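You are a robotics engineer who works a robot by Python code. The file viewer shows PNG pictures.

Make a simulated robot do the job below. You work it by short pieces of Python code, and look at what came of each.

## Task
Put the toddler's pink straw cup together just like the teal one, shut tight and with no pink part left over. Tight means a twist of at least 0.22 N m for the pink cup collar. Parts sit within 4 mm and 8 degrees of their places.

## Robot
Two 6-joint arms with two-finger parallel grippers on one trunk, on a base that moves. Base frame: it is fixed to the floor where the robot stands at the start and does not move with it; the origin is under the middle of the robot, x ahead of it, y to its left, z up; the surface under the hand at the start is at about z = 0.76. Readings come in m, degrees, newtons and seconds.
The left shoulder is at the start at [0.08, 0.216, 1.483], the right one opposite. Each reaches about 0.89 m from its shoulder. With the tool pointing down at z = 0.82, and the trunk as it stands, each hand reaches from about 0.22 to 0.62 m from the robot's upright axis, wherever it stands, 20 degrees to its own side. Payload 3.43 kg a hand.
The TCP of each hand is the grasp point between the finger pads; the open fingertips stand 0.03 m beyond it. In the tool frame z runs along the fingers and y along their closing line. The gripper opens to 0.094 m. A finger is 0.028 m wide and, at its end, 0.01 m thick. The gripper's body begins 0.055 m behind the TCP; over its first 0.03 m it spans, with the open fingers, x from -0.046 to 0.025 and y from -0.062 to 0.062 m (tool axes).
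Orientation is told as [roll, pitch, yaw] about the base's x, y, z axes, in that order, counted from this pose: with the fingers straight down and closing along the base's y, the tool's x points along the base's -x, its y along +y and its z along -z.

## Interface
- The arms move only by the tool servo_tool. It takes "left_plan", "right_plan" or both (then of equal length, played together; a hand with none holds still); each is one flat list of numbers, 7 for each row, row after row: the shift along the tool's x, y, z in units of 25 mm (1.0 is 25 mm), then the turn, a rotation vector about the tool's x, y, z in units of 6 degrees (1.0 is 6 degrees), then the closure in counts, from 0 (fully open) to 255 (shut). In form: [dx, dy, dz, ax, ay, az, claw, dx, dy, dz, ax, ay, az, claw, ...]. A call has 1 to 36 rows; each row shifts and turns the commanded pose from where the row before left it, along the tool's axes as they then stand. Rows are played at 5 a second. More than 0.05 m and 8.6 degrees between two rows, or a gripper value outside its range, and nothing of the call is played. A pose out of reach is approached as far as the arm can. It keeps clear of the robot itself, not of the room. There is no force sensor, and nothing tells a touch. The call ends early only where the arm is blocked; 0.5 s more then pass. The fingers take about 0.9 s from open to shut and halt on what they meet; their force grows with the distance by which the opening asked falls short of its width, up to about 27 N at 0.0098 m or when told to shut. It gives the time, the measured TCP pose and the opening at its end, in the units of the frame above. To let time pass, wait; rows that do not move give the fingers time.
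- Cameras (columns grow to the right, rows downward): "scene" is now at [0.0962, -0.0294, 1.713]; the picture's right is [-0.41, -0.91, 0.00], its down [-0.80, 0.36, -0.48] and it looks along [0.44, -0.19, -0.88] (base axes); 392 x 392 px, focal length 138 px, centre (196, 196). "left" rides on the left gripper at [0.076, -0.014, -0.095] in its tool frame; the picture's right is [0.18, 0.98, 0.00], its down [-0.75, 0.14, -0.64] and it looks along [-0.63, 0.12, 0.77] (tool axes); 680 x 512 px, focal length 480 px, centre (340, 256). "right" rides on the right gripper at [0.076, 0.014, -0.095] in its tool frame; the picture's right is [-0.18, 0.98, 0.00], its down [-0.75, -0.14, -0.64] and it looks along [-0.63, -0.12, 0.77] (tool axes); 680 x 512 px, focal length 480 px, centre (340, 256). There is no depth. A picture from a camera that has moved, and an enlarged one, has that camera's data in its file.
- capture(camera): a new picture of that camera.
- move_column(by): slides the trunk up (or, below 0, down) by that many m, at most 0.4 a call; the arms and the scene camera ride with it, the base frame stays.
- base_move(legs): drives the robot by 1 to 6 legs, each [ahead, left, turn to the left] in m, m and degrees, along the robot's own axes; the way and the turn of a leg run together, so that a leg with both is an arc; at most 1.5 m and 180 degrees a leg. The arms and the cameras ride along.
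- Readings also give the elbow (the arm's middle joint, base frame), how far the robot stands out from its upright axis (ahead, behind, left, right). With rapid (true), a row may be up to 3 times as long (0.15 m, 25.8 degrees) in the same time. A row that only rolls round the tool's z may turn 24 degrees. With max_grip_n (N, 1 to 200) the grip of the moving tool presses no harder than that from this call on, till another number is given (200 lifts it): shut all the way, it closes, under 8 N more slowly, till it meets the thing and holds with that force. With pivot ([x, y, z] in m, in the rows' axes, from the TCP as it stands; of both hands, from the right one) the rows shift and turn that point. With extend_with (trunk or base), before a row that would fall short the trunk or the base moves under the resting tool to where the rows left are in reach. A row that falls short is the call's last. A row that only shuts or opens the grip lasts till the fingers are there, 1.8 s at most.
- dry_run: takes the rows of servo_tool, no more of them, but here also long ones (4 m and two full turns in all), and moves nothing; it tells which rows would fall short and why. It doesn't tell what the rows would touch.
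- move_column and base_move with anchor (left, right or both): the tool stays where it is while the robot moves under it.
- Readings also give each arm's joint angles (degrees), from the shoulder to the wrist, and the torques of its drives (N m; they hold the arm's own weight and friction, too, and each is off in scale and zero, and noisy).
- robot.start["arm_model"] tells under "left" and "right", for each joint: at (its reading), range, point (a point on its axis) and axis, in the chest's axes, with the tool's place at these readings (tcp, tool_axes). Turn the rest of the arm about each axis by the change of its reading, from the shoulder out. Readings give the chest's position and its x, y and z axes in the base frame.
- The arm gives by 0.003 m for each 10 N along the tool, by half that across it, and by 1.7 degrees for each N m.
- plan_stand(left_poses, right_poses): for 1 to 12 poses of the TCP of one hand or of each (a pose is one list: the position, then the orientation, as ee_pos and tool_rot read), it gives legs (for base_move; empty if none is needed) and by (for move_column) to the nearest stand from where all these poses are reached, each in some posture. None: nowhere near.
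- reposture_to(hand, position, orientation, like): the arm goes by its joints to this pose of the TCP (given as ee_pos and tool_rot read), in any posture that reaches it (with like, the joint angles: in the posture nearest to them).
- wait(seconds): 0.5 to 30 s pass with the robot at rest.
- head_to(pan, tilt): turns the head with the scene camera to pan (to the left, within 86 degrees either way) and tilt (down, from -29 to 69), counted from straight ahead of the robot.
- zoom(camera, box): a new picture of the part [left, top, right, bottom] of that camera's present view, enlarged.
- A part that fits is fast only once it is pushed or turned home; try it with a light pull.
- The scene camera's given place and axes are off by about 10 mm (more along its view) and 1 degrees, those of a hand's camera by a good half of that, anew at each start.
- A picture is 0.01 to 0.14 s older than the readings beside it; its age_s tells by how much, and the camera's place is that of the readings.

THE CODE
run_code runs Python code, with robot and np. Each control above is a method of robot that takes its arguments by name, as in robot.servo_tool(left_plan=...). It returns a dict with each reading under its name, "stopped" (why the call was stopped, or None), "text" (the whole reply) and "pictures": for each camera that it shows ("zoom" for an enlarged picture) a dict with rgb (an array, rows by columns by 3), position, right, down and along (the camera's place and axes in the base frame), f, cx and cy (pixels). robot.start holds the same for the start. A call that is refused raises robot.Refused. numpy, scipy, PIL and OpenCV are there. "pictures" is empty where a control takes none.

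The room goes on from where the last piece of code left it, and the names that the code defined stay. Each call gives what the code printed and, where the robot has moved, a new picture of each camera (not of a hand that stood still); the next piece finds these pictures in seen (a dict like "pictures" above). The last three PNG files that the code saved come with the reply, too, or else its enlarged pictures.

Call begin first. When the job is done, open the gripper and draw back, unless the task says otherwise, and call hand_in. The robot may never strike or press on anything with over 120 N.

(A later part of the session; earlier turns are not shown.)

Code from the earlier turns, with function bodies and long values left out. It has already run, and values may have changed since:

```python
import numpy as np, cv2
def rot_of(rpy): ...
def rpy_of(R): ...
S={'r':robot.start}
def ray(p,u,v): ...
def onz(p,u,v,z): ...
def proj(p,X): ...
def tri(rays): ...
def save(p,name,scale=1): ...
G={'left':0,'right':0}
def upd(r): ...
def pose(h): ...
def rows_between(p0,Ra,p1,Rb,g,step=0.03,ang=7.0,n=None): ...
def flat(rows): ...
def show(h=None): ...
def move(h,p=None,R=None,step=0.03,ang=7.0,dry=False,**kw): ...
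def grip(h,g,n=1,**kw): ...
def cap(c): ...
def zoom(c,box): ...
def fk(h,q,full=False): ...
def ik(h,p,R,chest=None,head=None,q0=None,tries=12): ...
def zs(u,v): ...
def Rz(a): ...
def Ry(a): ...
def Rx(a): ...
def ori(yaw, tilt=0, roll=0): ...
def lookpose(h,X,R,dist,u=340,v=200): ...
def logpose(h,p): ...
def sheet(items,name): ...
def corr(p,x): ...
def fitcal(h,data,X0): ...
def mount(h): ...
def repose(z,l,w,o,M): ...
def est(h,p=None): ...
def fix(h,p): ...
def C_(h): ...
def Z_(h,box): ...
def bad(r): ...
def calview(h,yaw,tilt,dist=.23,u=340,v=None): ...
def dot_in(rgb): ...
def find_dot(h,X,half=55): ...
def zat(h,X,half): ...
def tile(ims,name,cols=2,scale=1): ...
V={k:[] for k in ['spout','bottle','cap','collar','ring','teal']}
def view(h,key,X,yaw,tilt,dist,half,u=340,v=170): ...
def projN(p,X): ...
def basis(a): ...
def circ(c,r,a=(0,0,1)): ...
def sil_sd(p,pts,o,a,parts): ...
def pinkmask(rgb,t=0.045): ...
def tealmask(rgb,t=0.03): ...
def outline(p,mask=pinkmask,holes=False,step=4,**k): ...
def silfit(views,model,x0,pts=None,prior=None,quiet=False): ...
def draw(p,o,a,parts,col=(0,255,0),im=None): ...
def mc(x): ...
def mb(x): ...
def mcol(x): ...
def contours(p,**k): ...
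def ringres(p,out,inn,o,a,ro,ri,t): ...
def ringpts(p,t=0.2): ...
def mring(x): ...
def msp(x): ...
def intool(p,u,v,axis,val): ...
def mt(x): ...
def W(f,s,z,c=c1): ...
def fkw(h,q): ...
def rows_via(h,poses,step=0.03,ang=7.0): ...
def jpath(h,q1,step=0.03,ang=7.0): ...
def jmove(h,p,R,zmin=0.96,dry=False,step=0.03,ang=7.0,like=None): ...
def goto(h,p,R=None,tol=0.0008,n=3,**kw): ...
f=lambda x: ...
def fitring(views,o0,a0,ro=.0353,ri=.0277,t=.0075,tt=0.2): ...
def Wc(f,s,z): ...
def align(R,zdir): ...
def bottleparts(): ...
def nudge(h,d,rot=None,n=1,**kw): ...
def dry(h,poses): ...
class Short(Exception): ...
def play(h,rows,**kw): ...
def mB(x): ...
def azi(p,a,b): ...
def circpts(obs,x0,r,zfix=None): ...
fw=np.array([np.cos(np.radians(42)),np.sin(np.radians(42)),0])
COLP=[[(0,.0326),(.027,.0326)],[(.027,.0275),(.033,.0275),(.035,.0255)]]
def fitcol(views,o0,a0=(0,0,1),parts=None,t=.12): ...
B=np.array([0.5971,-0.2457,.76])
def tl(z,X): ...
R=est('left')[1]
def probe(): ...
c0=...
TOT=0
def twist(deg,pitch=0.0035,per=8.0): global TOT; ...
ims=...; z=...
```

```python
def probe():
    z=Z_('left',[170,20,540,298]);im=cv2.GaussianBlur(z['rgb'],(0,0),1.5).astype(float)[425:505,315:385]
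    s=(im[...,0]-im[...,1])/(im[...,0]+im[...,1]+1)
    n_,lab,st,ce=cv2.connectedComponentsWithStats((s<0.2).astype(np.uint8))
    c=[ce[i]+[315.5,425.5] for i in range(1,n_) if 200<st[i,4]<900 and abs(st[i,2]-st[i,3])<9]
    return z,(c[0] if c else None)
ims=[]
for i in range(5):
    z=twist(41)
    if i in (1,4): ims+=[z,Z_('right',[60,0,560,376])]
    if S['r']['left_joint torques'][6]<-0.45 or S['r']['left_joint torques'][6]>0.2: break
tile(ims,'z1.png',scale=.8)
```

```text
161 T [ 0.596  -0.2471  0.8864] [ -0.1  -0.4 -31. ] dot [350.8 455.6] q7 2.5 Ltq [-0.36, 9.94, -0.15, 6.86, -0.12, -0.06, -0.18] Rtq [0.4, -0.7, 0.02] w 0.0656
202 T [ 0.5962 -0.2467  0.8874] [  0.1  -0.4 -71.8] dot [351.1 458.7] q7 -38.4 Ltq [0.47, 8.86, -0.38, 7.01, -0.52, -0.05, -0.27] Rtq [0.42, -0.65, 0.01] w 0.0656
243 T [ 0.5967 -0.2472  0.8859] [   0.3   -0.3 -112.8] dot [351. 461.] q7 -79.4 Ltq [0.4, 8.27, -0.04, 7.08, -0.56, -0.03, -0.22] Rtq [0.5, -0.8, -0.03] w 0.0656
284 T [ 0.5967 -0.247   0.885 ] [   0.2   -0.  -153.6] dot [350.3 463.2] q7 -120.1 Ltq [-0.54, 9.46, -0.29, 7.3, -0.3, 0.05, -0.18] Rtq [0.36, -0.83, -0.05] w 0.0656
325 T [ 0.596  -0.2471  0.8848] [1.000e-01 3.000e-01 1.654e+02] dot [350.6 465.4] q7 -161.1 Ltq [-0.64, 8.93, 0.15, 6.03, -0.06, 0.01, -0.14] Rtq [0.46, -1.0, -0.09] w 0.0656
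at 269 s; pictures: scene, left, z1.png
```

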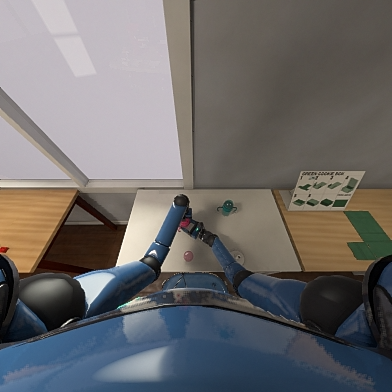

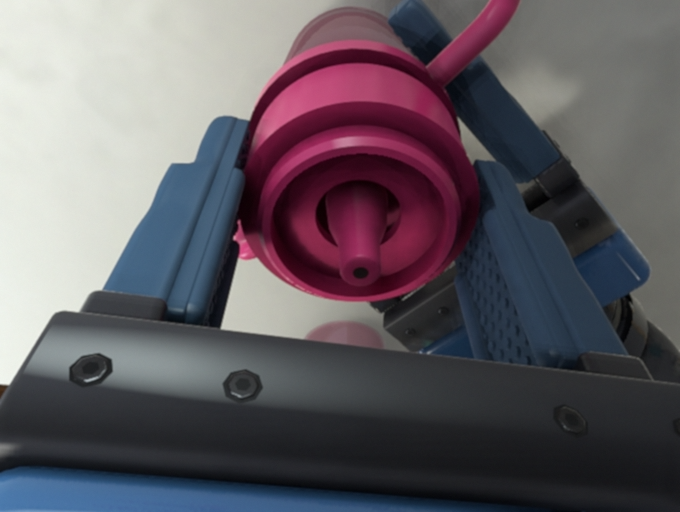

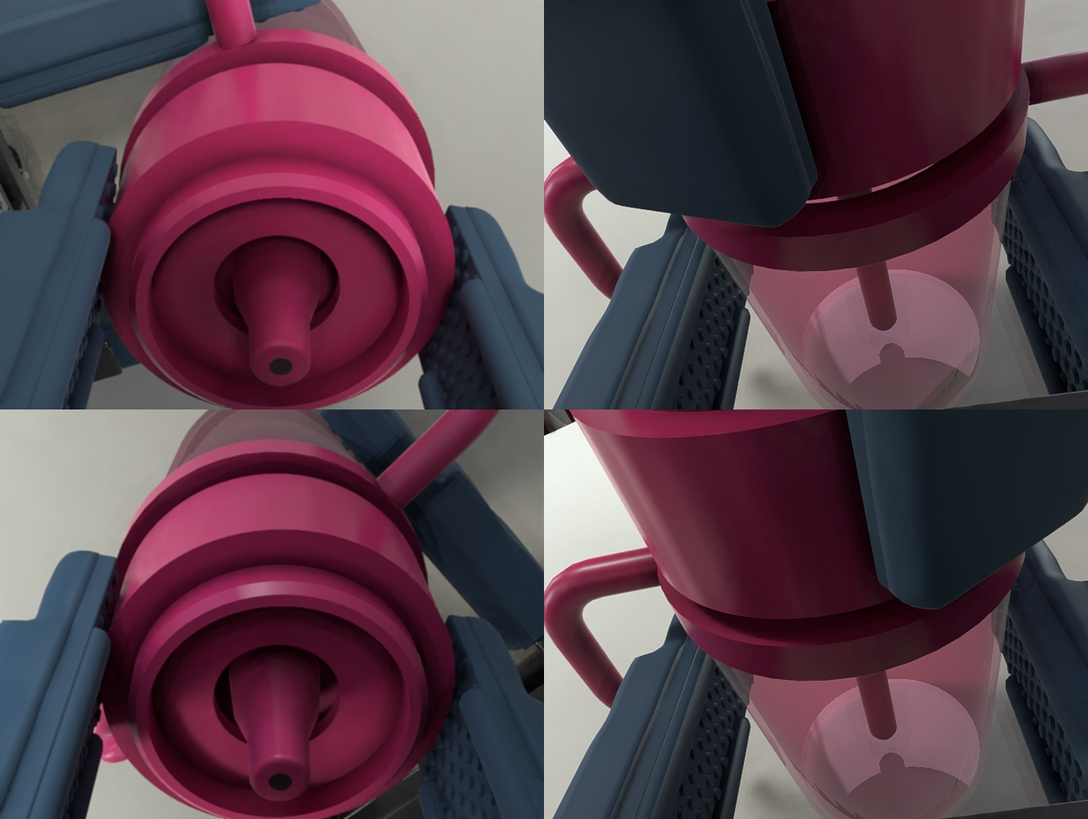

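```python
grip('left',45)
z,c=probe();print(z['T'].round(4),c,S['r']['left_joint torques'])
nudge('left',[0,0,0.002],n=1)
base=[]
for i in range(5):
    r=play('left',[[0,0,0,0,0,-16/6,G['left']]]*4);base.append(r['left_joint torques'][6])
z,c=probe();print(z['T'].round(4),rpy_of(z['R']).round(1),c,base,r['left_joint angles'])
tile([z,Z_('right',[60,0,560,376])],'z1.png')
```

```text
[ 0.5963 -0.2472  0.881 ] [349.39719626 486.6728972 ] [-0.31, 11.3, -0.12, 8.66, -0.13, -0.13, -0.19]
[ 0.5965 -0.2471  0.8839] [-1.000e-01  3.000e-01  1.253e+02] [349.54225352 474.6443662 ] [-0.13, -0.07, -0.11, -0.2, -0.21] [-20.5, 10.7, 0.0, 88.7, 0.1, -99.1, 158.8]
at 277 s; pictures: scene, left, z1.png
```

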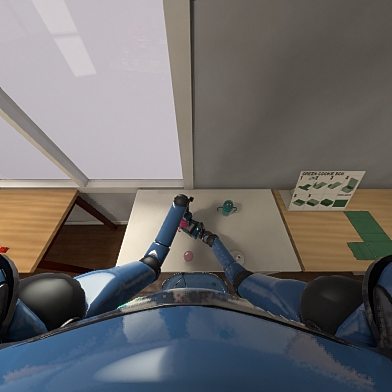

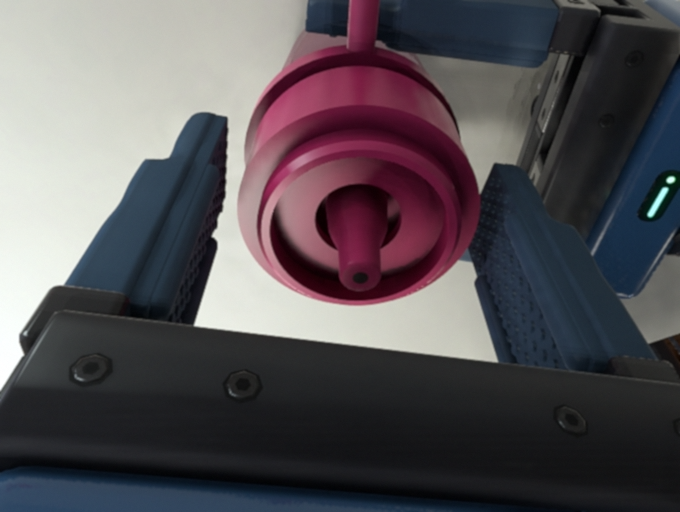

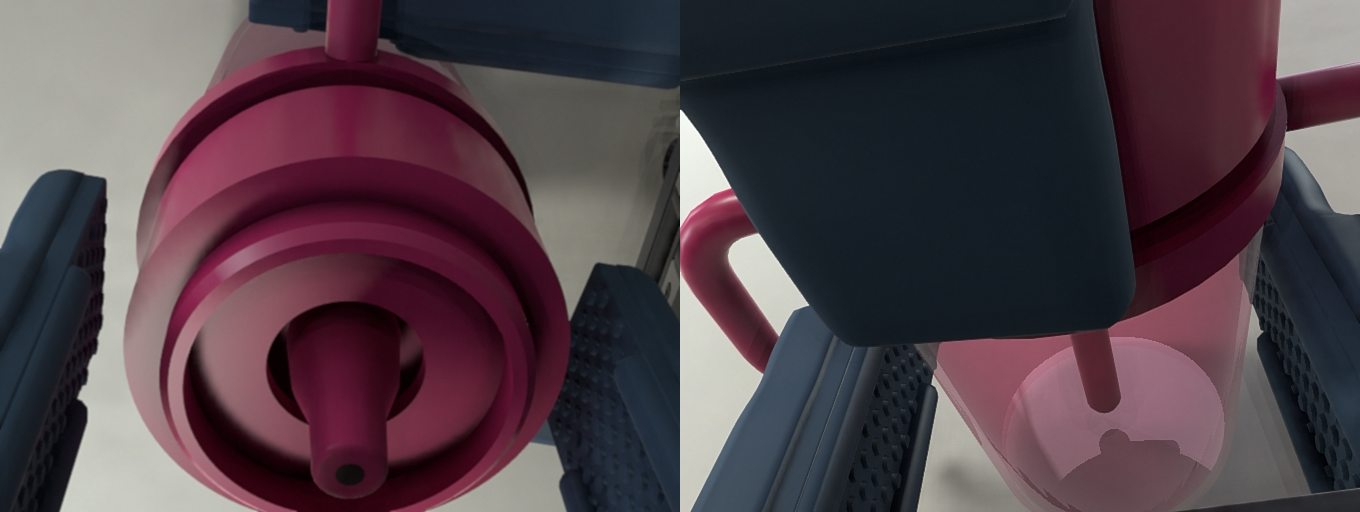

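```python
nudge('left',[0,0,0.001],n=1)
grip('left',255,max_grip_n=12)
def tq(k=4):
    L=[];Rr_=[]
    for i in range(k):
        r=upd(robot.wait(seconds=0.5));L.append(r['left_joint torques']);Rr_.append(r['right_joint torques'])
    return np.mean(L,0),np.mean(Rr_,0),np.std(L,0)
L0,R0t,sd=tq(10);print('baseline',L0.round(3),R0t.round(3),sd.round(3))
for i in range(12):
    z=twist(25,pitch=.004)
    L,Rt_,_=tq(3);print('   d7',round(L[6]-L0[6],3),'dR',(Rt_-R0t).round(2))
    if abs(L[6]-L0[6])>0.17: break
tile([z,Z_('right',[60,0,560,376])],'z1.png')
```

```text
baseline [-0.467 10.948 -0.037  8.311 -0.131 -0.1   -0.12 ] [-0.348  7.044 -0.458  4.139  0.389 -0.59  -0.031] [0.252 0.295 0.301 0.337 0.057 0.055 0.038]
350 T [ 0.5976 -0.2475  0.8851] [  0.    0.2 100.1] dot [351.1 472.7] q7 133.6 Ltq [-0.13, 13.58, -0.28, 9.7, -0.16, -0.07, -0.14] Rtq [0.12, -0.39, -0.01] w 0.065
   d7 0.02 dR [-0.16 -1.39 -0.01 -1.04 -0.34  0.3  -0.  ]
375 T [ 0.5967 -0.2472  0.8848] [-0.   0.1 74.8] dot [351.8 474. ] q7 108.3 Ltq [-0.27, 13.69, -0.02, 10.03, -0.23, -0.12, -0.26] Rtq [-0.02, -0.16, 0.01] w 0.065
   d7 0.003 dR [-0.06 -1.3  -0.03 -1.15 -0.34  0.33  0.02]
400 T [ 0.5969 -0.2476  0.8837] [ 0. -0. 50.] dot [351.6 475.3] q7 83.6 Ltq [-0.95, 13.02, -0.67, 9.62, -0.1, 0.31, -0.23] Rtq [0.21, -0.93, -0.08] w 0.065
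   d7 -0.007 dR [-0.68 -0.6  -0.07 -0.4  -0.23 -0.23 -0.02]
425 T [ 0.5966 -0.2475  0.8836] [ 0.2 -0.  25.3] dot [352.5 476.3] q7 58.8 Ltq [-0.06, 13.04, -0.05, 9.32, -0.24, -0.08, -0.23] Rtq [0.24, -0.6, 0.0] w 0.065
   d7 0.03 dR [-0.15 -0.56 -0.03 -0.45 -0.15 -0.02 -0.  ]
450 T [ 0.5966 -0.2469  0.8831] [-0.1 -0.1  0.1] dot None q7 33.6 Ltq [-0.58, 13.63, 0.08, 8.94, -0.36, -0.01, -0.17] Rtq [0.32, -0.74, -0.04] w 0.065
   d7 -0.023 dR [-0.62 -1.04 -0.15 -0.54 -0.27 -0.25 -0.03]
475 T [ 0.5971 -0.2473  0.8827] [ -0.2  -0.2 -25. ] dot [351.5 480.3] q7 8.3 Ltq [-0.33, 12.99, -0.36, 9.16, -0.25, 0.05, -0.19] Rtq [0.23, -0.55, -0.07] w 0.065
   d7 0.007 dR [-0.17 -0.56 -0.01 -0.52 -0.19 -0.03 -0.04]
500 T [ 0.5964 -0.2467  0.8824] [  0.1  -0.3 -50.1] dot [351.3 481.3] q7 -16.6 Ltq [0.01, 13.25, -0.38, 8.55, -0.1, -0.05, -0.15] Rtq [0.2, -0.6, -0.07] w 0.065
   d7 0.087 dR [-0.23 -0.47 -0.06 -0.51 -0.16 -0.08 -0.02]
525 T [ 0.5966 -0.2465  0.8825] [ -0.1  -0.3 -75. ] dot [351.  482.7] q7 -41.6 Ltq [-0.58, 12.26, -0.33, 9.23, -0.3, -0.03, -0.03] Rtq [0.16, -0.71, -0.02] w 0.065
   d7 -0.023 dR [ 0.19 -0.17 -0.06 -0.18 -0.09 -0.01 -0.01]
550 T [ 0.5965 -0.2468  0.8824] [   0.    -0.3 -100. ] dot [350.5 484.3] q7 -66.6 Ltq [-0.84, 12.42, 0.39, 9.32, -0.39, -0.05, -0.22] Rtq [0.36, -0.63, 0.01] w 0.065
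   d7 -0.043 dR [ 0.09 -0.29 -0.09 -0.42 -0.09 -0.08  0.05]
575 T [ 0.5969 -0.2464  0.8814] [ 2.000e-01 -1.000e-01 -1.247e+02] dot [350.2 485.5] q7 -91.2 Ltq [-0.83, 11.25, -0.07, 7.42, -0.35, 0.26, -0.11] Rtq [0.41, -0.94, 0.04] w 0.065
   d7 0.06 dR [-0.62  0.03 -0.05  0.45  0.1  -0.4   0.08]
600 T [ 0.5973 -0.2468  0.8811] [ 0.000e+00  1.000e-01 -1.498e+02] dot [350.4 486.3] q7 -116.3 Ltq [-0.29, 10.79, -0.22, 7.91, -0.1, 0.02, -0.23] Rtq [0.23, -1.11, -0.02] w 0.065
   d7 -0.083 dR [-0.82  0.12  0.09  0.24  0.   -0.64 -0.01]
625 T [ 0.5968 -0.2471  0.8807] [  -0.    -0.  -175.1] dot [351. 488.] q7 -141.6 Ltq [-0.64, 11.45, 0.02, 8.7, -0.26, 0.13, -0.26] Rtq [0.41, -0.98, -0.09] w 0.065
   d7 -0.02 dR [-0.35  0.12 -0.02  0.19 -0.02 -0.38 -0.02]
at 317 s; pictures: scene, left, z1.png
```

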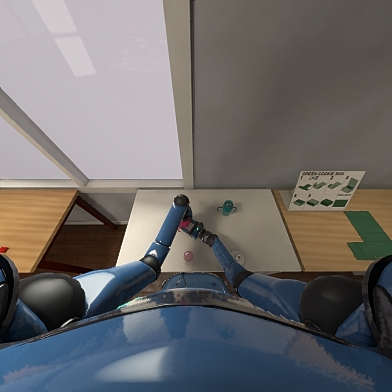

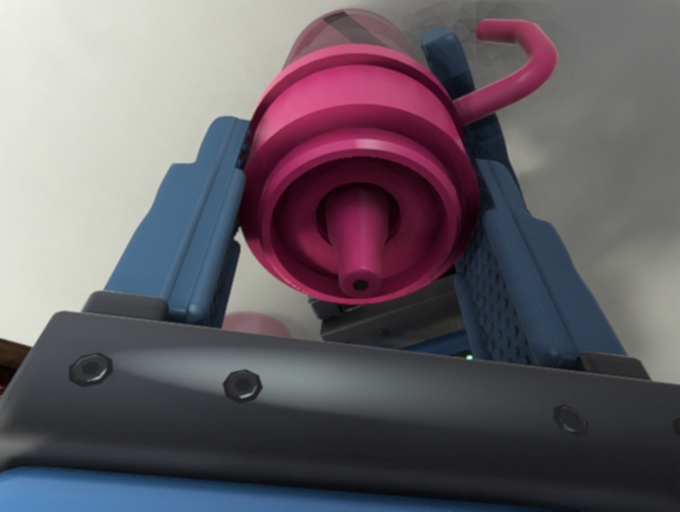

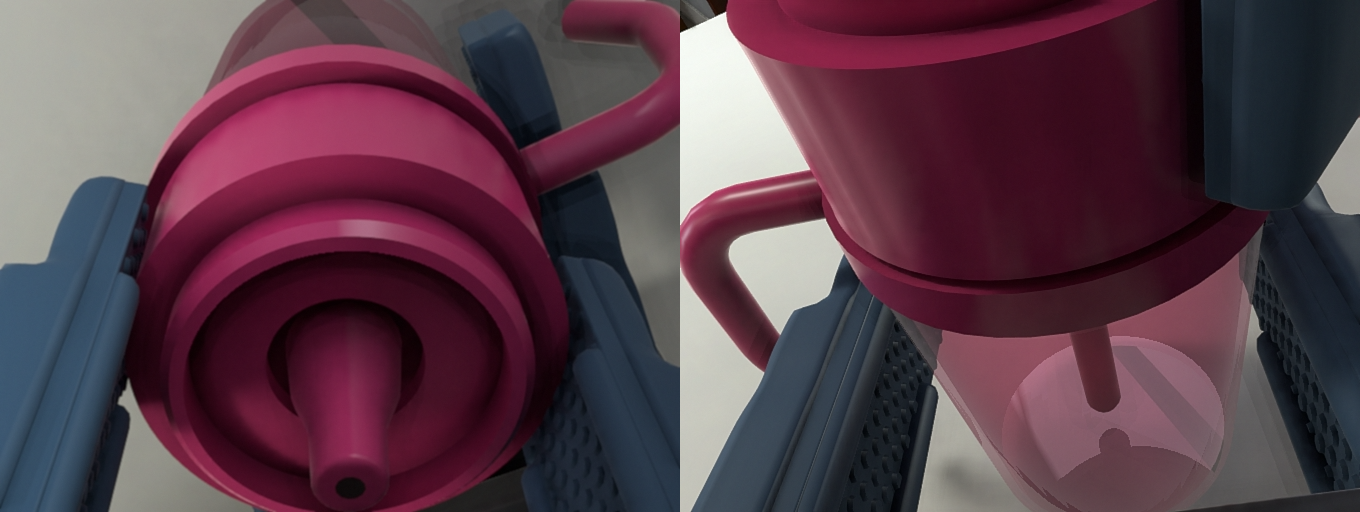

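```python
def probe():
    z=Z_('left',[170,40,540,318]);im=cv2.GaussianBlur(z['rgb'],(0,0),1.5).astype(float)[405:490,315:385]
    s=(im[...,0]-im[...,1])/(im[...,0]+im[...,1]+1)
    n_,lab,st,ce=cv2.connectedComponentsWithStats((s<0.2).astype(np.uint8))
    c=[ce[i]+[315.5,405.5+36.8] for i in range(1,n_) if 200<st[i,4]<900 and abs(st[i,2]-st[i,3])<9]
    return z,(c[0] if c else None)
grip('left',45)
nudge('left',[0,0,0.0015],n=1)
play('left',[[0,0,0,0,0,-16/6,G['left']]]*14)
z,c=probe();print(z['T'].round(4),rpy_of(z['R']).round(1),c)
grip('left',255,max_grip_n=12)
L0,R0t,sd=tq(10);print('baseline',L0.round(3),R0t.round(3),sd.round(3))
for i in range(20):
    z=twist(12,pitch=.0037,per=4)
    L,Rt_,_=tq(3);print('   d7',round(L[6]-L0[6],3),'dR',(Rt_-R0t).round(2))
    if abs(L[6]-L0[6])>0.17: break
tile([z,Z_('right',[60,0,560,376])],'z1.png')
```

```text
[ 0.597  -0.2479  0.8823] [-0.3  0.2 49.1] [355.75833333 486.06944444]
baseline [-0.504 13.094 -0.081  9.153 -0.112  0.1   -0.118] [-0.973  6.607 -0.471  4.017  0.203 -0.789 -0.064] [0.264 0.389 0.13  0.254 0.056 0.044 0.066]
637 T [ 0.5965 -0.2478  0.8814] [-0.  -0.  37.1] dot [351.6 488. ] q7 70.7 Ltq [-1.26, 14.12, -0.24, 9.1, 0.13, 0.02, -0.16] Rtq [0.08, -0.96, -0.1] w 0.0658
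   d7 -0.069 dR [-0.24  0.25  0.   -0.14 -0.14 -0.01  0.02]
649 T [ 0.5963 -0.2473  0.881 ] [-0.   0.  25.2] dot [351.8 488.6] q7 58.7 Ltq [-0.15, 13.21, 0.1, 9.11, -0.1, -0.06, -0.17] Rtq [0.25, -0.68, -0.13] w 0.0658
   d7 0.041 dR [ 0.14 -0.15  0.01 -0.29 -0.05  0.18  0.01]
661 T [ 0.5968 -0.2477  0.8817] [ 0.  -0.2 13.4] dot None q7 47.0 Ltq [-1.28, 13.64, 0.06, 9.69, 0.09, 0.11, -0.13] Rtq [0.15, -0.79, -0.03] w 0.0658
   d7 -0.005 dR [-0.25  0.16  0.03 -0.08  0.05  0.09 -0.02]
673 T [ 0.5963 -0.2473  0.8811] [ 0.1 -0.   1.3] dot [351.8 489.8] q7 34.9 Ltq [-0.02, 13.22, 0.18, 9.7, -0.09, 0.03, -0.2] Rtq [0.25, -0.66, -0.04] w 0.0658
   d7 0.048 dR [ 0.28  0.02 -0.05 -0.18 -0.08  0.22  0.06]
685 T [ 0.5969 -0.2472  0.8809] [  0.1   0.  -10.7] dot [351.8 490.7] q7 22.8 Ltq [-0.03, 13.54, 0.04, 9.27, -0.13, -0.06, -0.2] Rtq [0.28, -0.61, -0.09] w 0.0658
   d7 -0.015 dR [ 0.6  -0.58 -0.02 -0.83 -0.11  0.39  0.03]
697 T [ 0.5972 -0.2474  0.8816] [  0.1  -0.2 -22.9] dot [351.6 491.6] q7 10.7 Ltq [-0.35, 13.78, 0.26, 9.42, -0.19, -0.07, -0.17] Rtq [0.11, -0.45, -0.03] w 0.0658
   d7 -0.035 dR [ 0.5  -0.93  0.03 -0.86 -0.15  0.53  0.06]
709 T [ 0.5973 -0.2472  0.882 ] [  0.1  -0.1 -34.6] dot [351.4 492.1] q7 -1.1 Ltq [-0.34, 13.82, -0.3, 10.52, 0.11, -0.04, -0.22] Rtq [-0.13, -0.13, 0.02] w 0.0658
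   d7 -0.009 dR [ 0.2  -1.02  0.04 -1.19 -0.24  0.55  0.02]
721 T [ 0.5974 -0.2472  0.8817] [  0.2  -0.2 -46.6] dot [350.8 492.8] q7 -13.0 Ltq [-0.99, 13.02, 0.24, 10.53, -0.05, -0.16, -0.23] Rtq [0.06, 0.07, -0.06] w 0.0658
   d7 -0.082 dR [ 0.84 -0.91  0.02 -1.3  -0.22  0.75  0.06]
733 T [ 0.5962 -0.2461  0.8823] [  0.   -0.1 -58.3] dot [347.4 498.3] q7 -24.9 Ltq [-1.28, 13.97, 0.58, 9.29, -0.1, -0.19, -0.59] Rtq [-0.01, -0.39, -0.04] w 0.0659
   d7 -0.412 dR [ 0.19 -0.29 -0.01 -1.   -0.32  0.4   0.07]
at 350 s; pictures: scene, left, z1.png
```

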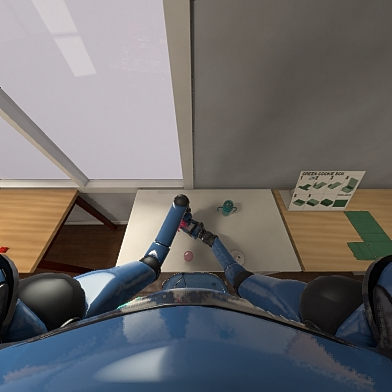

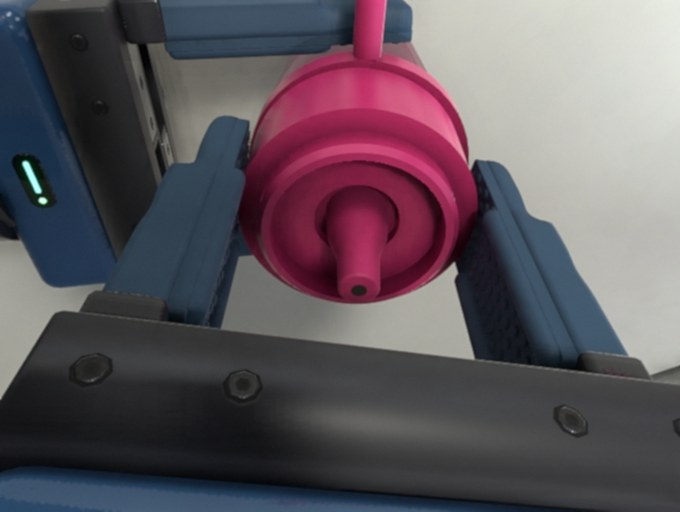

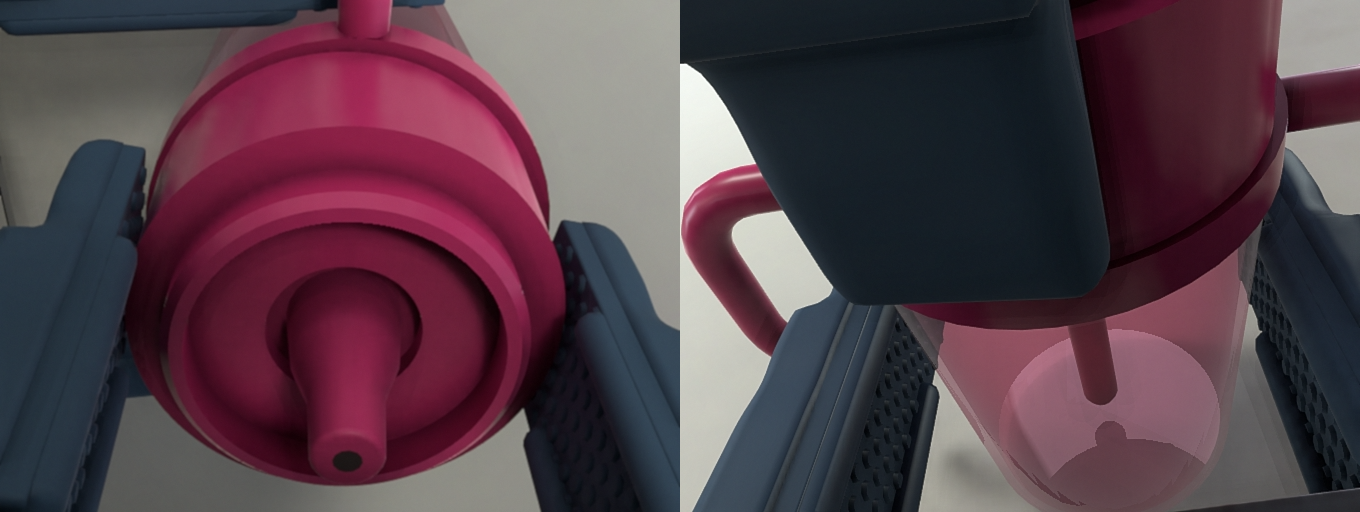

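```python
L1,R1,sd=tq(12);print('loaded',L1.round(3),R1.round(3),sd.round(3))
show()
grip('left',45)
L2,R2,sd=tq(12);print('free',L2.round(3),R2.round(3),sd.round(3));print('twist',(L1-L2)[6].round(3))
z,c=probe();print(z['T'].round(4),rpy_of(z['R']).round(1),c)
tile([z,Z_('right',[60,0,560,376])],'z1.png')
```

```text
loaded [-0.807 13.513 -0.087  9.923  0.202 -0.089 -0.392] [-8.720e-01  6.238e+00 -4.880e-01  3.168e+00 -4.100e-02 -3.630e-01
 -2.000e-03] [0.24  0.311 0.294 0.19  0.04  0.049 0.054]
left [ 0.5964 -0.2461  0.8813] [0.1, -0.1, -58.5] w 0.0659 q [-20.5, 10.7, 0.0, 88.4, -0.1, -99.0, -25.1] tq [-0.32, 12.93, 0.12, 9.9, 0.29, -0.1, -0.4]
right [ 0.5872 -0.2572  0.8134] [0.0, 80.2, -138.4] w 0.0639 q [-21.4, 2.8, 0.0, 52.0, 121.9, -39.5, 44.7] tq [-0.8, 6.21, -0.51, 3.08, 0.04, -0.38, -0.05]
t 356.1 stopped None chest [0.1174, -0.2053, 1.4221] base [0.1188, -0.2113, -13.2]
free [-0.354 11.115 -0.258  8.392 -0.165 -0.198 -0.098] [-2.010e-01  7.832e+00 -4.870e-01  4.752e+00  5.740e-01 -8.180e-01
 -1.000e-03] [0.199 0.24  0.301 0.2   0.026 0.046 0.046]
twist -0.294
[ 0.596  -0.2464  0.8809] [  0.1  -0.1 -59.1] [355.50727273 496.56545455]
at 364 s; pictures: scene, left, z1.png
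```

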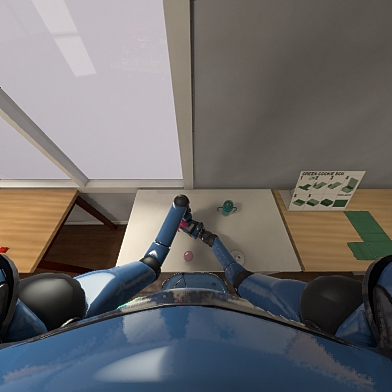

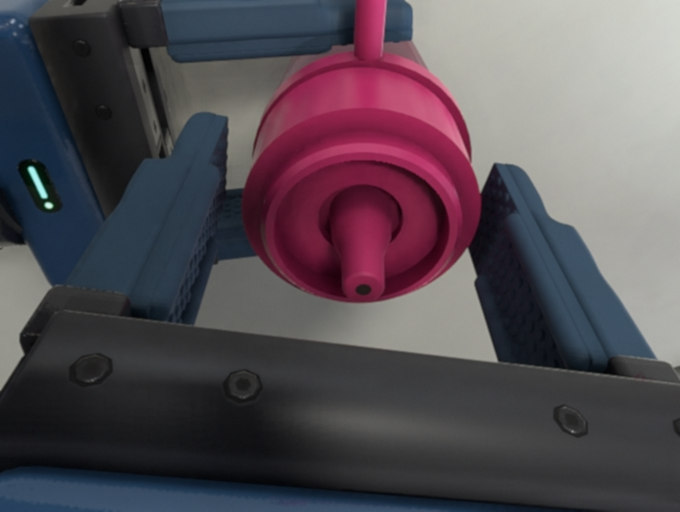

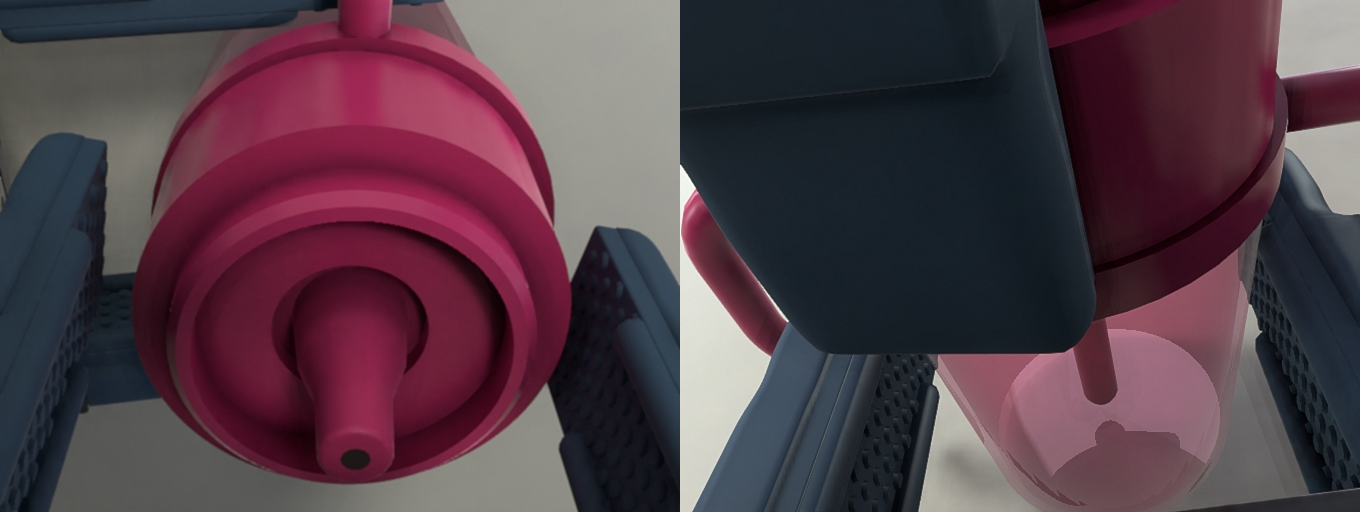

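```python
grip('right',60);nudge('right',fw*0.0015,n=1);grip('right',255)
z,c=probe();print(c)
R=est('left')[1];nudge('left',R[:,1]*(c[0]-351)*0.000135,n=1)
grip('left',255,max_grip_n=16)
L0,R0t,sd=tq(10);print('baseline',L0.round(3),R0t.round(3))
za=Z_('left',[170,0,540,278])
for i in range(10):
    r=play('left',[[0,0,0,0,0,1/6,255]]);TOT+=1
    L,Rt_,_=tq(4);print(i+1,'yaw',S['r']['left_tool_rot'][2],'q7',S['r']['left_joint angles'][6],'d7',round(L[6]-L0[6],3),'dR',(Rt_-R0t).round(2))
    if abs(L[6]-L0[6])>0.40: break
L1,_,_=tq(8);print('held',round(L1[6]-L0[6],3))
zb=Z_('left',[170,0,540,278]);tile([za,zb],'z1.png')
```

```text
[369.39323843 493.76263345]
baseline [-0.387 10.936 -0.177  8.186 -0.251 -0.147 -0.09 ] [-0.347  6.98  -0.457  4.232  0.385 -0.463  0.051]
1 yaw -59.5 q7 -26.3 d7 -0.3 dR [-0.18 -0.25 -0.03 -0.4  -0.16 -0.31 -0.06]
2 yaw -60.6 q7 -27.5 d7 -0.402 dR [-0.11  0.11 -0.03 -0.16 -0.2  -0.32  0.01]
held -0.262
at 382 s; pictures: scene, left, z1.png
```

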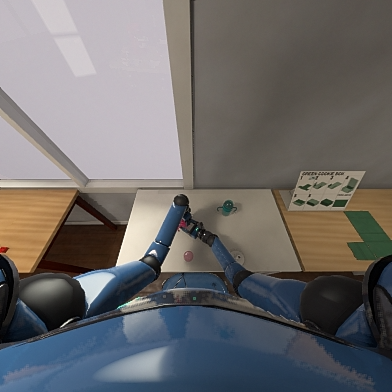

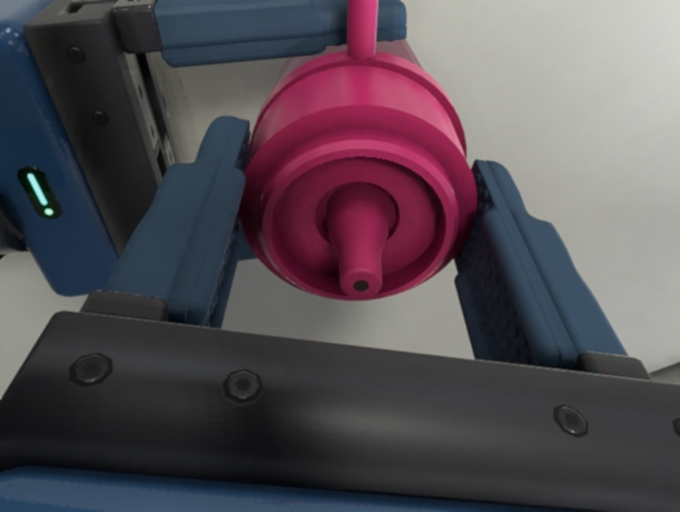

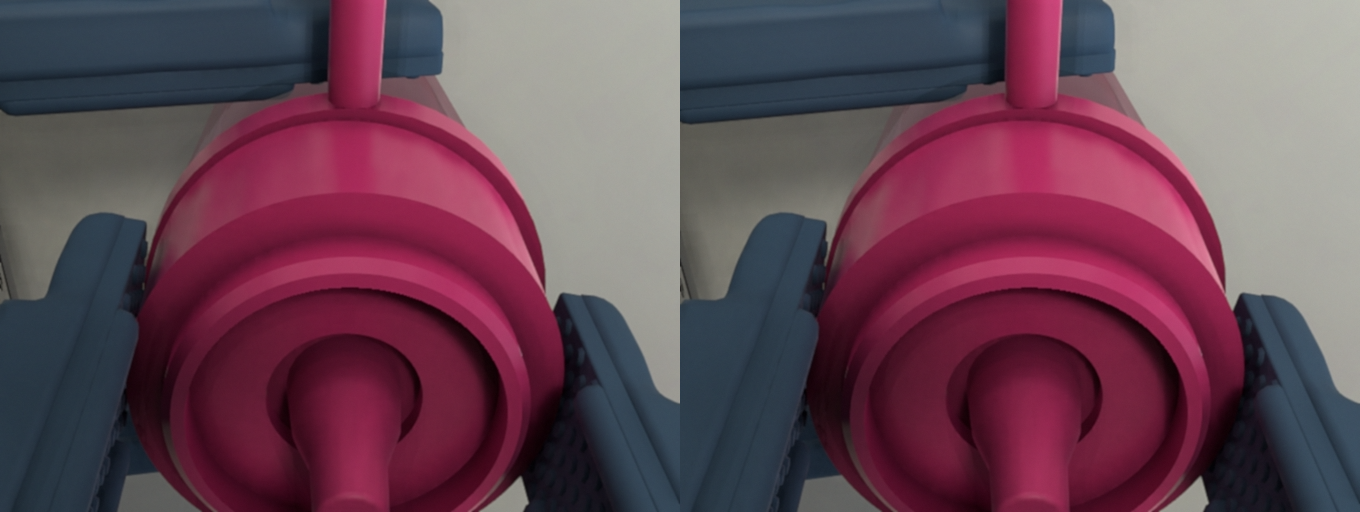

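```python
grip('left',30)
nudge('left',[0,0,0.065],n=5)
CAPC=np.array([0.40,-0.2298,0.76])
zr=Z_('right',[60,0,560,376]);zl=zat('left',B+[0,0,.11],.075);tile([zl,zr],'z1.png')
way=[([.58,-.16,.94],ori(-48)),([.48,-.14,.92],ori(-48)),([.39,-.215,.87],ori(-48))]
dry('left',way+[([.40,-.2298,.793],ori(-48))])
for p,R in way: move('left',p,R)
z=zat('left',CAPC+[0,0,.02],.055);V['cap'].append(z)
def mc(x): return [x[0],x[1],.7605],[0,0,1],[[(0,x[2]),(x[3],x[2])]+[(x[3]+x[4]*np.sin(t),x[2]*np.cos(t)+1e-5) for t in np.radians([30,60,90])]]
xc=silfit(V['cap'],mc,[0.40,-0.2298,0.0303,0.014,0.027])
xc1=silfit([z],lambda x:mc(np.r_[x,xc[2:]]),xc[:2])
tile([draw(p,*mc(xc)) for p in V['cap']],'z2.png',cols=3,scale=.75)
```

```text
7 every row is in reach
[ 0.3999 -0.2303  0.0301  0.0194  0.0183] med res mm 0.37 inl 0.67
[ 0.4004 -0.2309] med res mm 0.17 inl 0.99
at 388 s; pictures: scene, left, z1.png, z2.png
```

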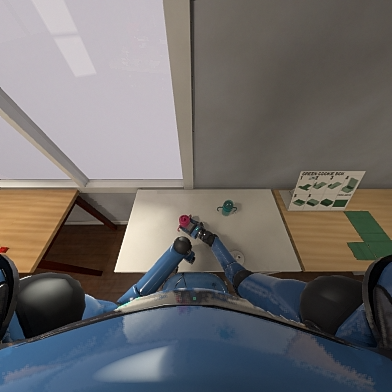

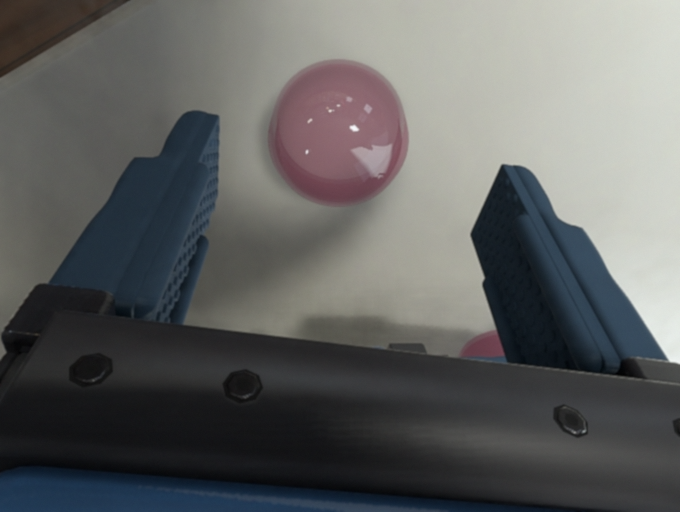

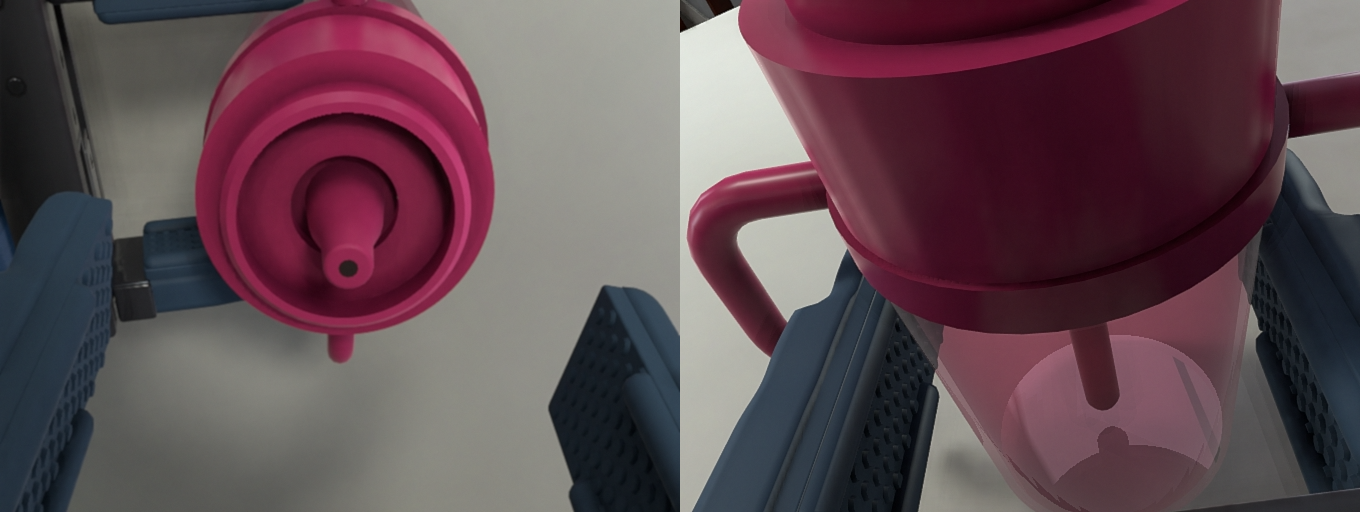

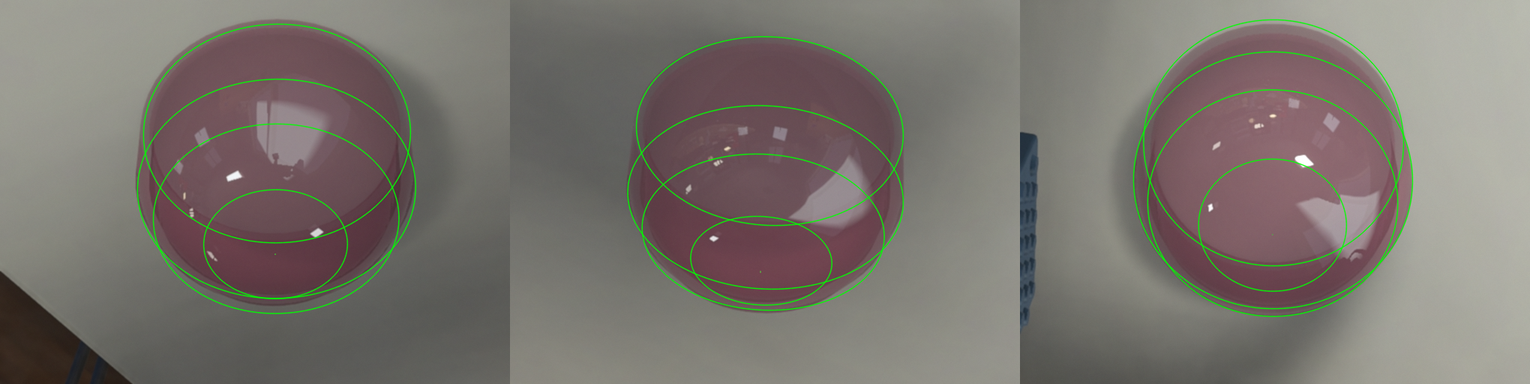

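```python
tipB=onz(zl,347.5,268,.8988);print('cup tip',tipB.round(4))
o,a=fitcol([zl],[B[0],B[1],.845],parts=[[(-.008,.0353),(-.0005,.0353)]]+COLP);print(o.round(4),a.round(3))
CAPC=np.array([0.4002,-0.2306,.76])
goto('left',CAPC+[0,0,.06],ori(-48),step=.015)
goto('left',CAPC+[0,0,.0335],ori(-48),step=.008)
grip('left',255,max_grip_n=20);T0,R0_=est('left',cap('left'));print(T0,S['r']['left_width'])
nudge('left',[0,0,0.06],n=5)
z=Z_('left',[170,40,540,318])
CAPP=[[(0,.0301),(.0194,.0301)]+[(.0194+.02*np.sin(t),.0301*np.cos(t)+1e-5) for t in np.radians([30,60,90])]]
o,a=fitcol([z],z['T']+z['R']@[0,0,.033],parts=CAPP,t=.045)
print('in tool',tl(z,o),(z['R'].T@a).round(3));save(draw(z,z['T']+z['R']@[0,0,.033],[0,0,1],CAPP),'z1.png');show('left')
```

```text
cup tip [ 0.5981 -0.245   0.8988]
[ 0.5987 -0.2454  0.845 ] [-0.047  0.026  0.999]
left at [ 0.3997 -0.2319  0.8191] [  0.   -0.2 -47.9] w 0.0828
left at [ 0.3994 -0.23    0.7925] [  0.1  -0.1 -48.2] w 0.0828
[ 0.40010168 -0.23033549  0.79281602] 0.0599
in tool [-0.0003  0.0005  0.0352] [-0.038  0.018 -0.999]
left [ 0.3995 -0.2303  0.8537] [-0.2, 0.3, -48.2] w 0.0599 q [-41.0, -13.9, 0.0, 110.1, 0.3, -96.3, 5.8] tq [-0.09, 3.17, -0.01, 8.1, -0.16, -0.3, -0.23]
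t 395.7 stopped None chest [0.1155, -0.2042, 1.4224] base [0.1188, -0.2113, -13.2]
at 396 s; pictures: scene, left, z1.png
```

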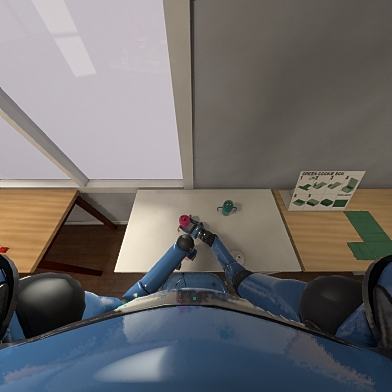

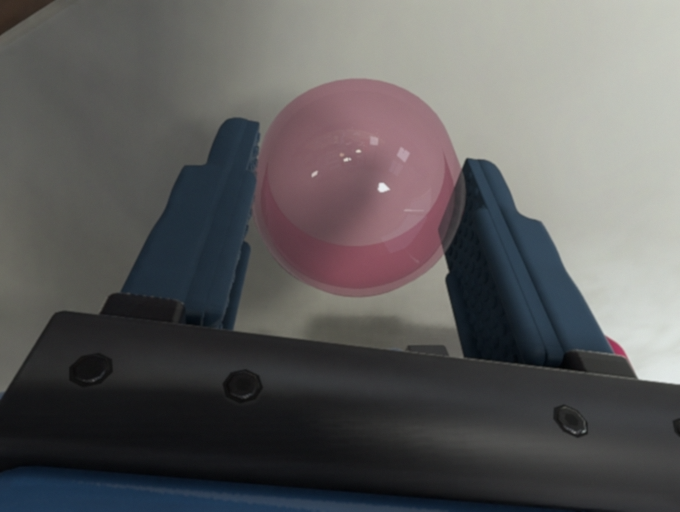

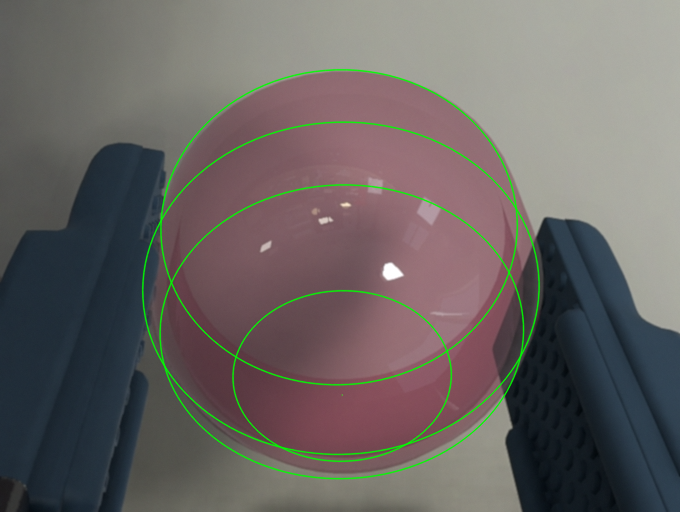

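```python
KT=np.array([0.0,0.0005,0.033]);Bc=np.array([0.5982,-0.2451,.76]);Rk=ori(-48)
way=[([.41,-.20,.88],Rk),([.48,-.14,.93],Rk),([.59,-.16,.948],Rk),([Bc[0],Bc[1],.948],Rk)]
dry('left',way)
for p,R in way: move('left',p,R)
goto('left',Bc+[0,0,.15]-Rk@KT,Rk)
goto('left',Bc+[0,0,.124]-Rk@KT,Rk,step=.007,tol=.0006)
zl=Z_('left',[170,20,540,298]);zr=Z_('right',[0,0,560,422])
tile([zl,zr,draw(zl,Bc,[0,0,1],[[(.112,.0326),(.12,.0255),(.1388,.0045)]])],'z1.png');show('left')
```

```text
7 every row is in reach
left at [ 0.598  -0.2447  0.9429] [  0.2  -0.3 -47.8] w 0.0599
left at [ 0.5987 -0.2456  0.9176] [ -0.    0.1 -47.8] w 0.0599
left [ 0.5991 -0.2466  0.9172] [0.0, 0.1, -47.8] w 0.0599 q [-20.1, 11.7, 0.0, 93.5, 0.0, -105.3, -14.7] tq [-0.1, 11.97, -0.09, 8.1, -0.21, -0.2, -0.15]
t 403.5 stopped None chest [0.1157, -0.2042, 1.4224] base [0.1188, -0.2113, -13.2]
at 404 s; pictures: scene, left, z1.png
```

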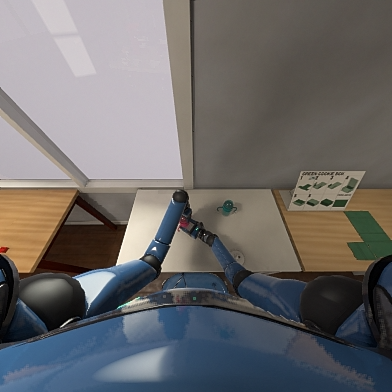

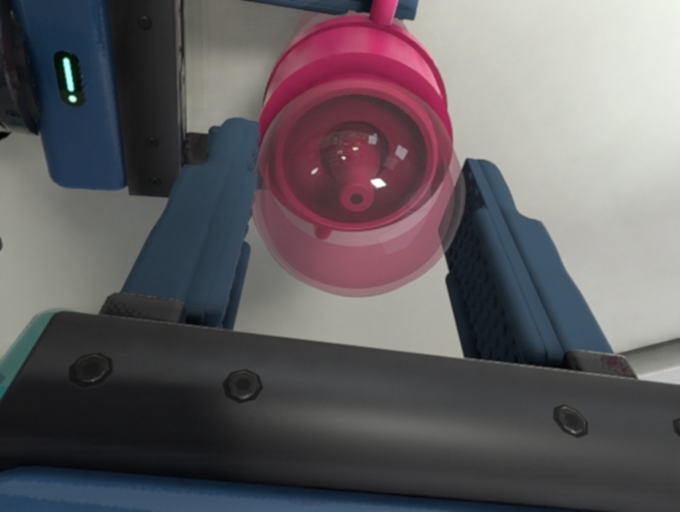

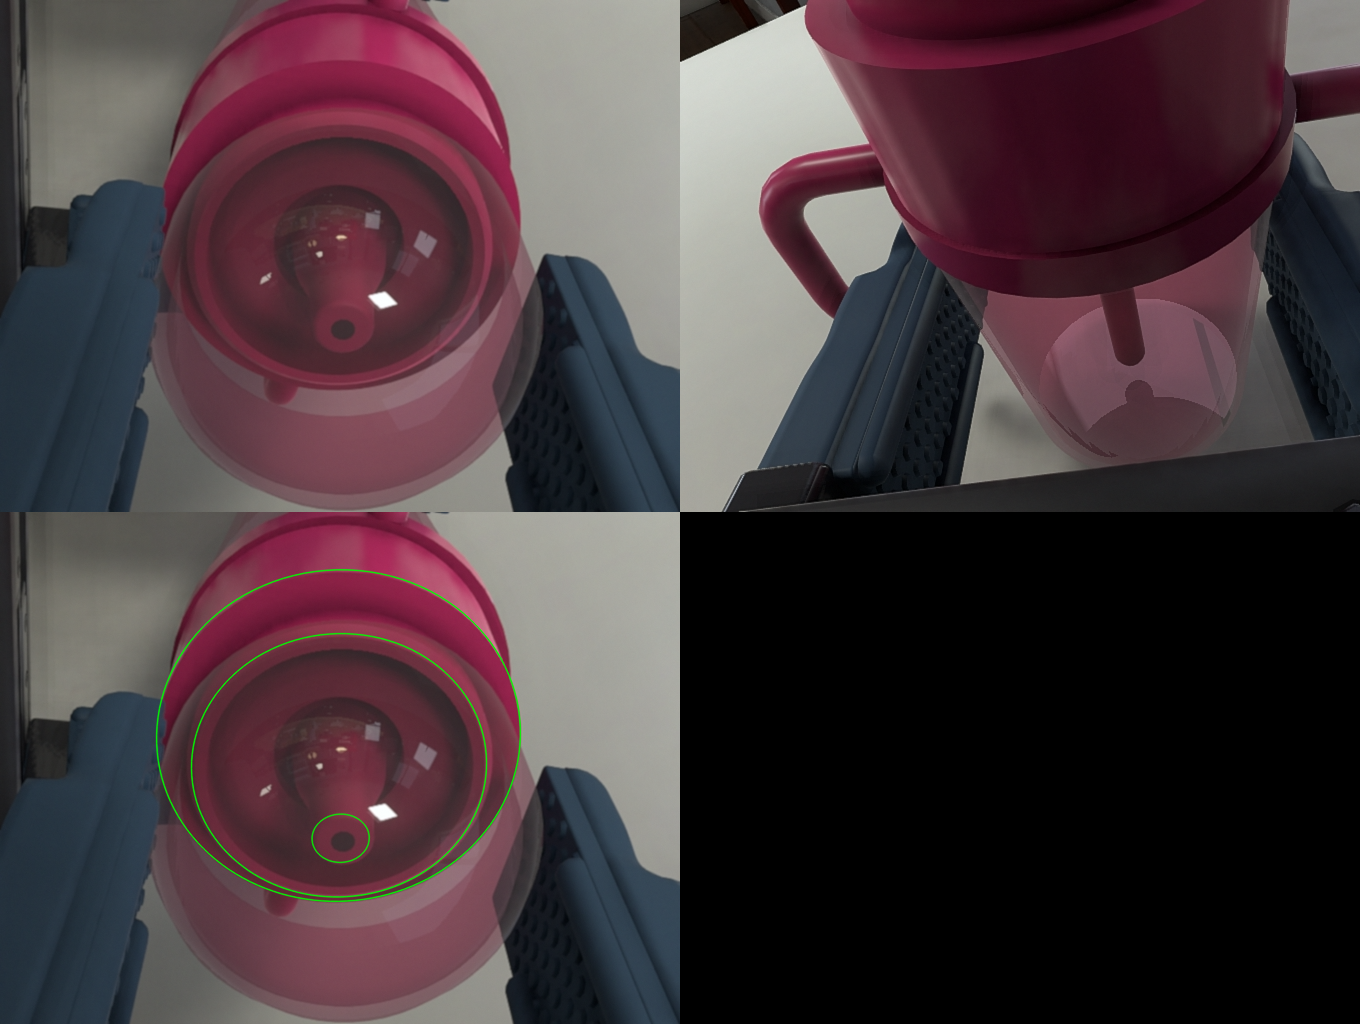

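```python
print(tl(zl,onz(zl,343,329.5,.8988)))
def probe2():
    z=Z_('left',[170,20,540,298]);im=cv2.GaussianBlur(z['rgb'],(0,0),1.5).astype(float)[305:430,315:372]
    s=(im[...,0]-im[...,1]);best=None
    for t in (38,32,44,26):
        n_,lab,st,ce=cv2.connectedComponentsWithStats(((s<t)&(im[...,0]<100)).astype(np.uint8))
        c=[ce[i]+[315.5,305.5] for i in range(1,n_) if 200<st[i,4]<700 and abs(st[i,2]-st[i,3])<8 and st[i,4]>.65*st[i,2]*st[i,3]]
        if c: return z,c[-1]
    return z,None
L0,R0t,_=tq(4);print(L0.round(2));print(probe2()[1])
ims=[]
for i in range(7):
    nudge('left',[0,0,-0.002],n=2)
    z,c=probe2();L,Rt_,_=tq(2)
    print(i,z['T'].round(4),None if c is None else c.round(1),'dL',(L-L0).round(2),'w',S['r']['left_width'])
    if i in (3,6): ims+=[z,Z_('right',[0,0,560,422])]
tile(ims,'z1.png')
```

```text
[0.0003 0.0004 0.0188]
[-0.36 11.37  0.12  8.54 -0.15 -0.17 -0.12]
[343.19109948 329.82460733]
0 [ 0.5991 -0.2454  0.9155] [343.6 337.7] dL [-0.03  0.01 -0.29 -0.15 -0.01 -0.02 -0.05] w 0.0599
1 [ 0.5982 -0.2452  0.913 ] [346.  348.1] dL [-0.05  0.18  0.18 -0.22  0.   -0.05  0.03] w 0.0599
2 [ 0.5987 -0.2457  0.9104] [345.2 355.6] dL [-0.15 -0.03 -0.26  0.09 -0.04 -0.06  0.02] w 0.0599
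3 [ 0.5987 -0.2456  0.909 ] [345.4 363.1] dL [-0.21 -0.01 -0.17 -0.25 -0.07 -0.08  0.02] w 0.0599
4 [ 0.5988 -0.2455  0.9073] [345.4 367.8] dL [-0.46  0.22 -0.22 -0.17 -0.02  0.01 -0.01] w 0.0599
5 [ 0.5987 -0.2453  0.9054] [345.2 376.4] dL [-0.02 -0.05 -0.26 -0.17 -0.02 -0.02  0.04] w 0.0599
6 [ 0.5983 -0.245   0.9037] [347.4 383.3] dL [-0.13 -0.78 -0.3  -0.67 -0.02  0.14  0.03] w 0.0599
at 417 s; pictures: scene, left, z1.png
```

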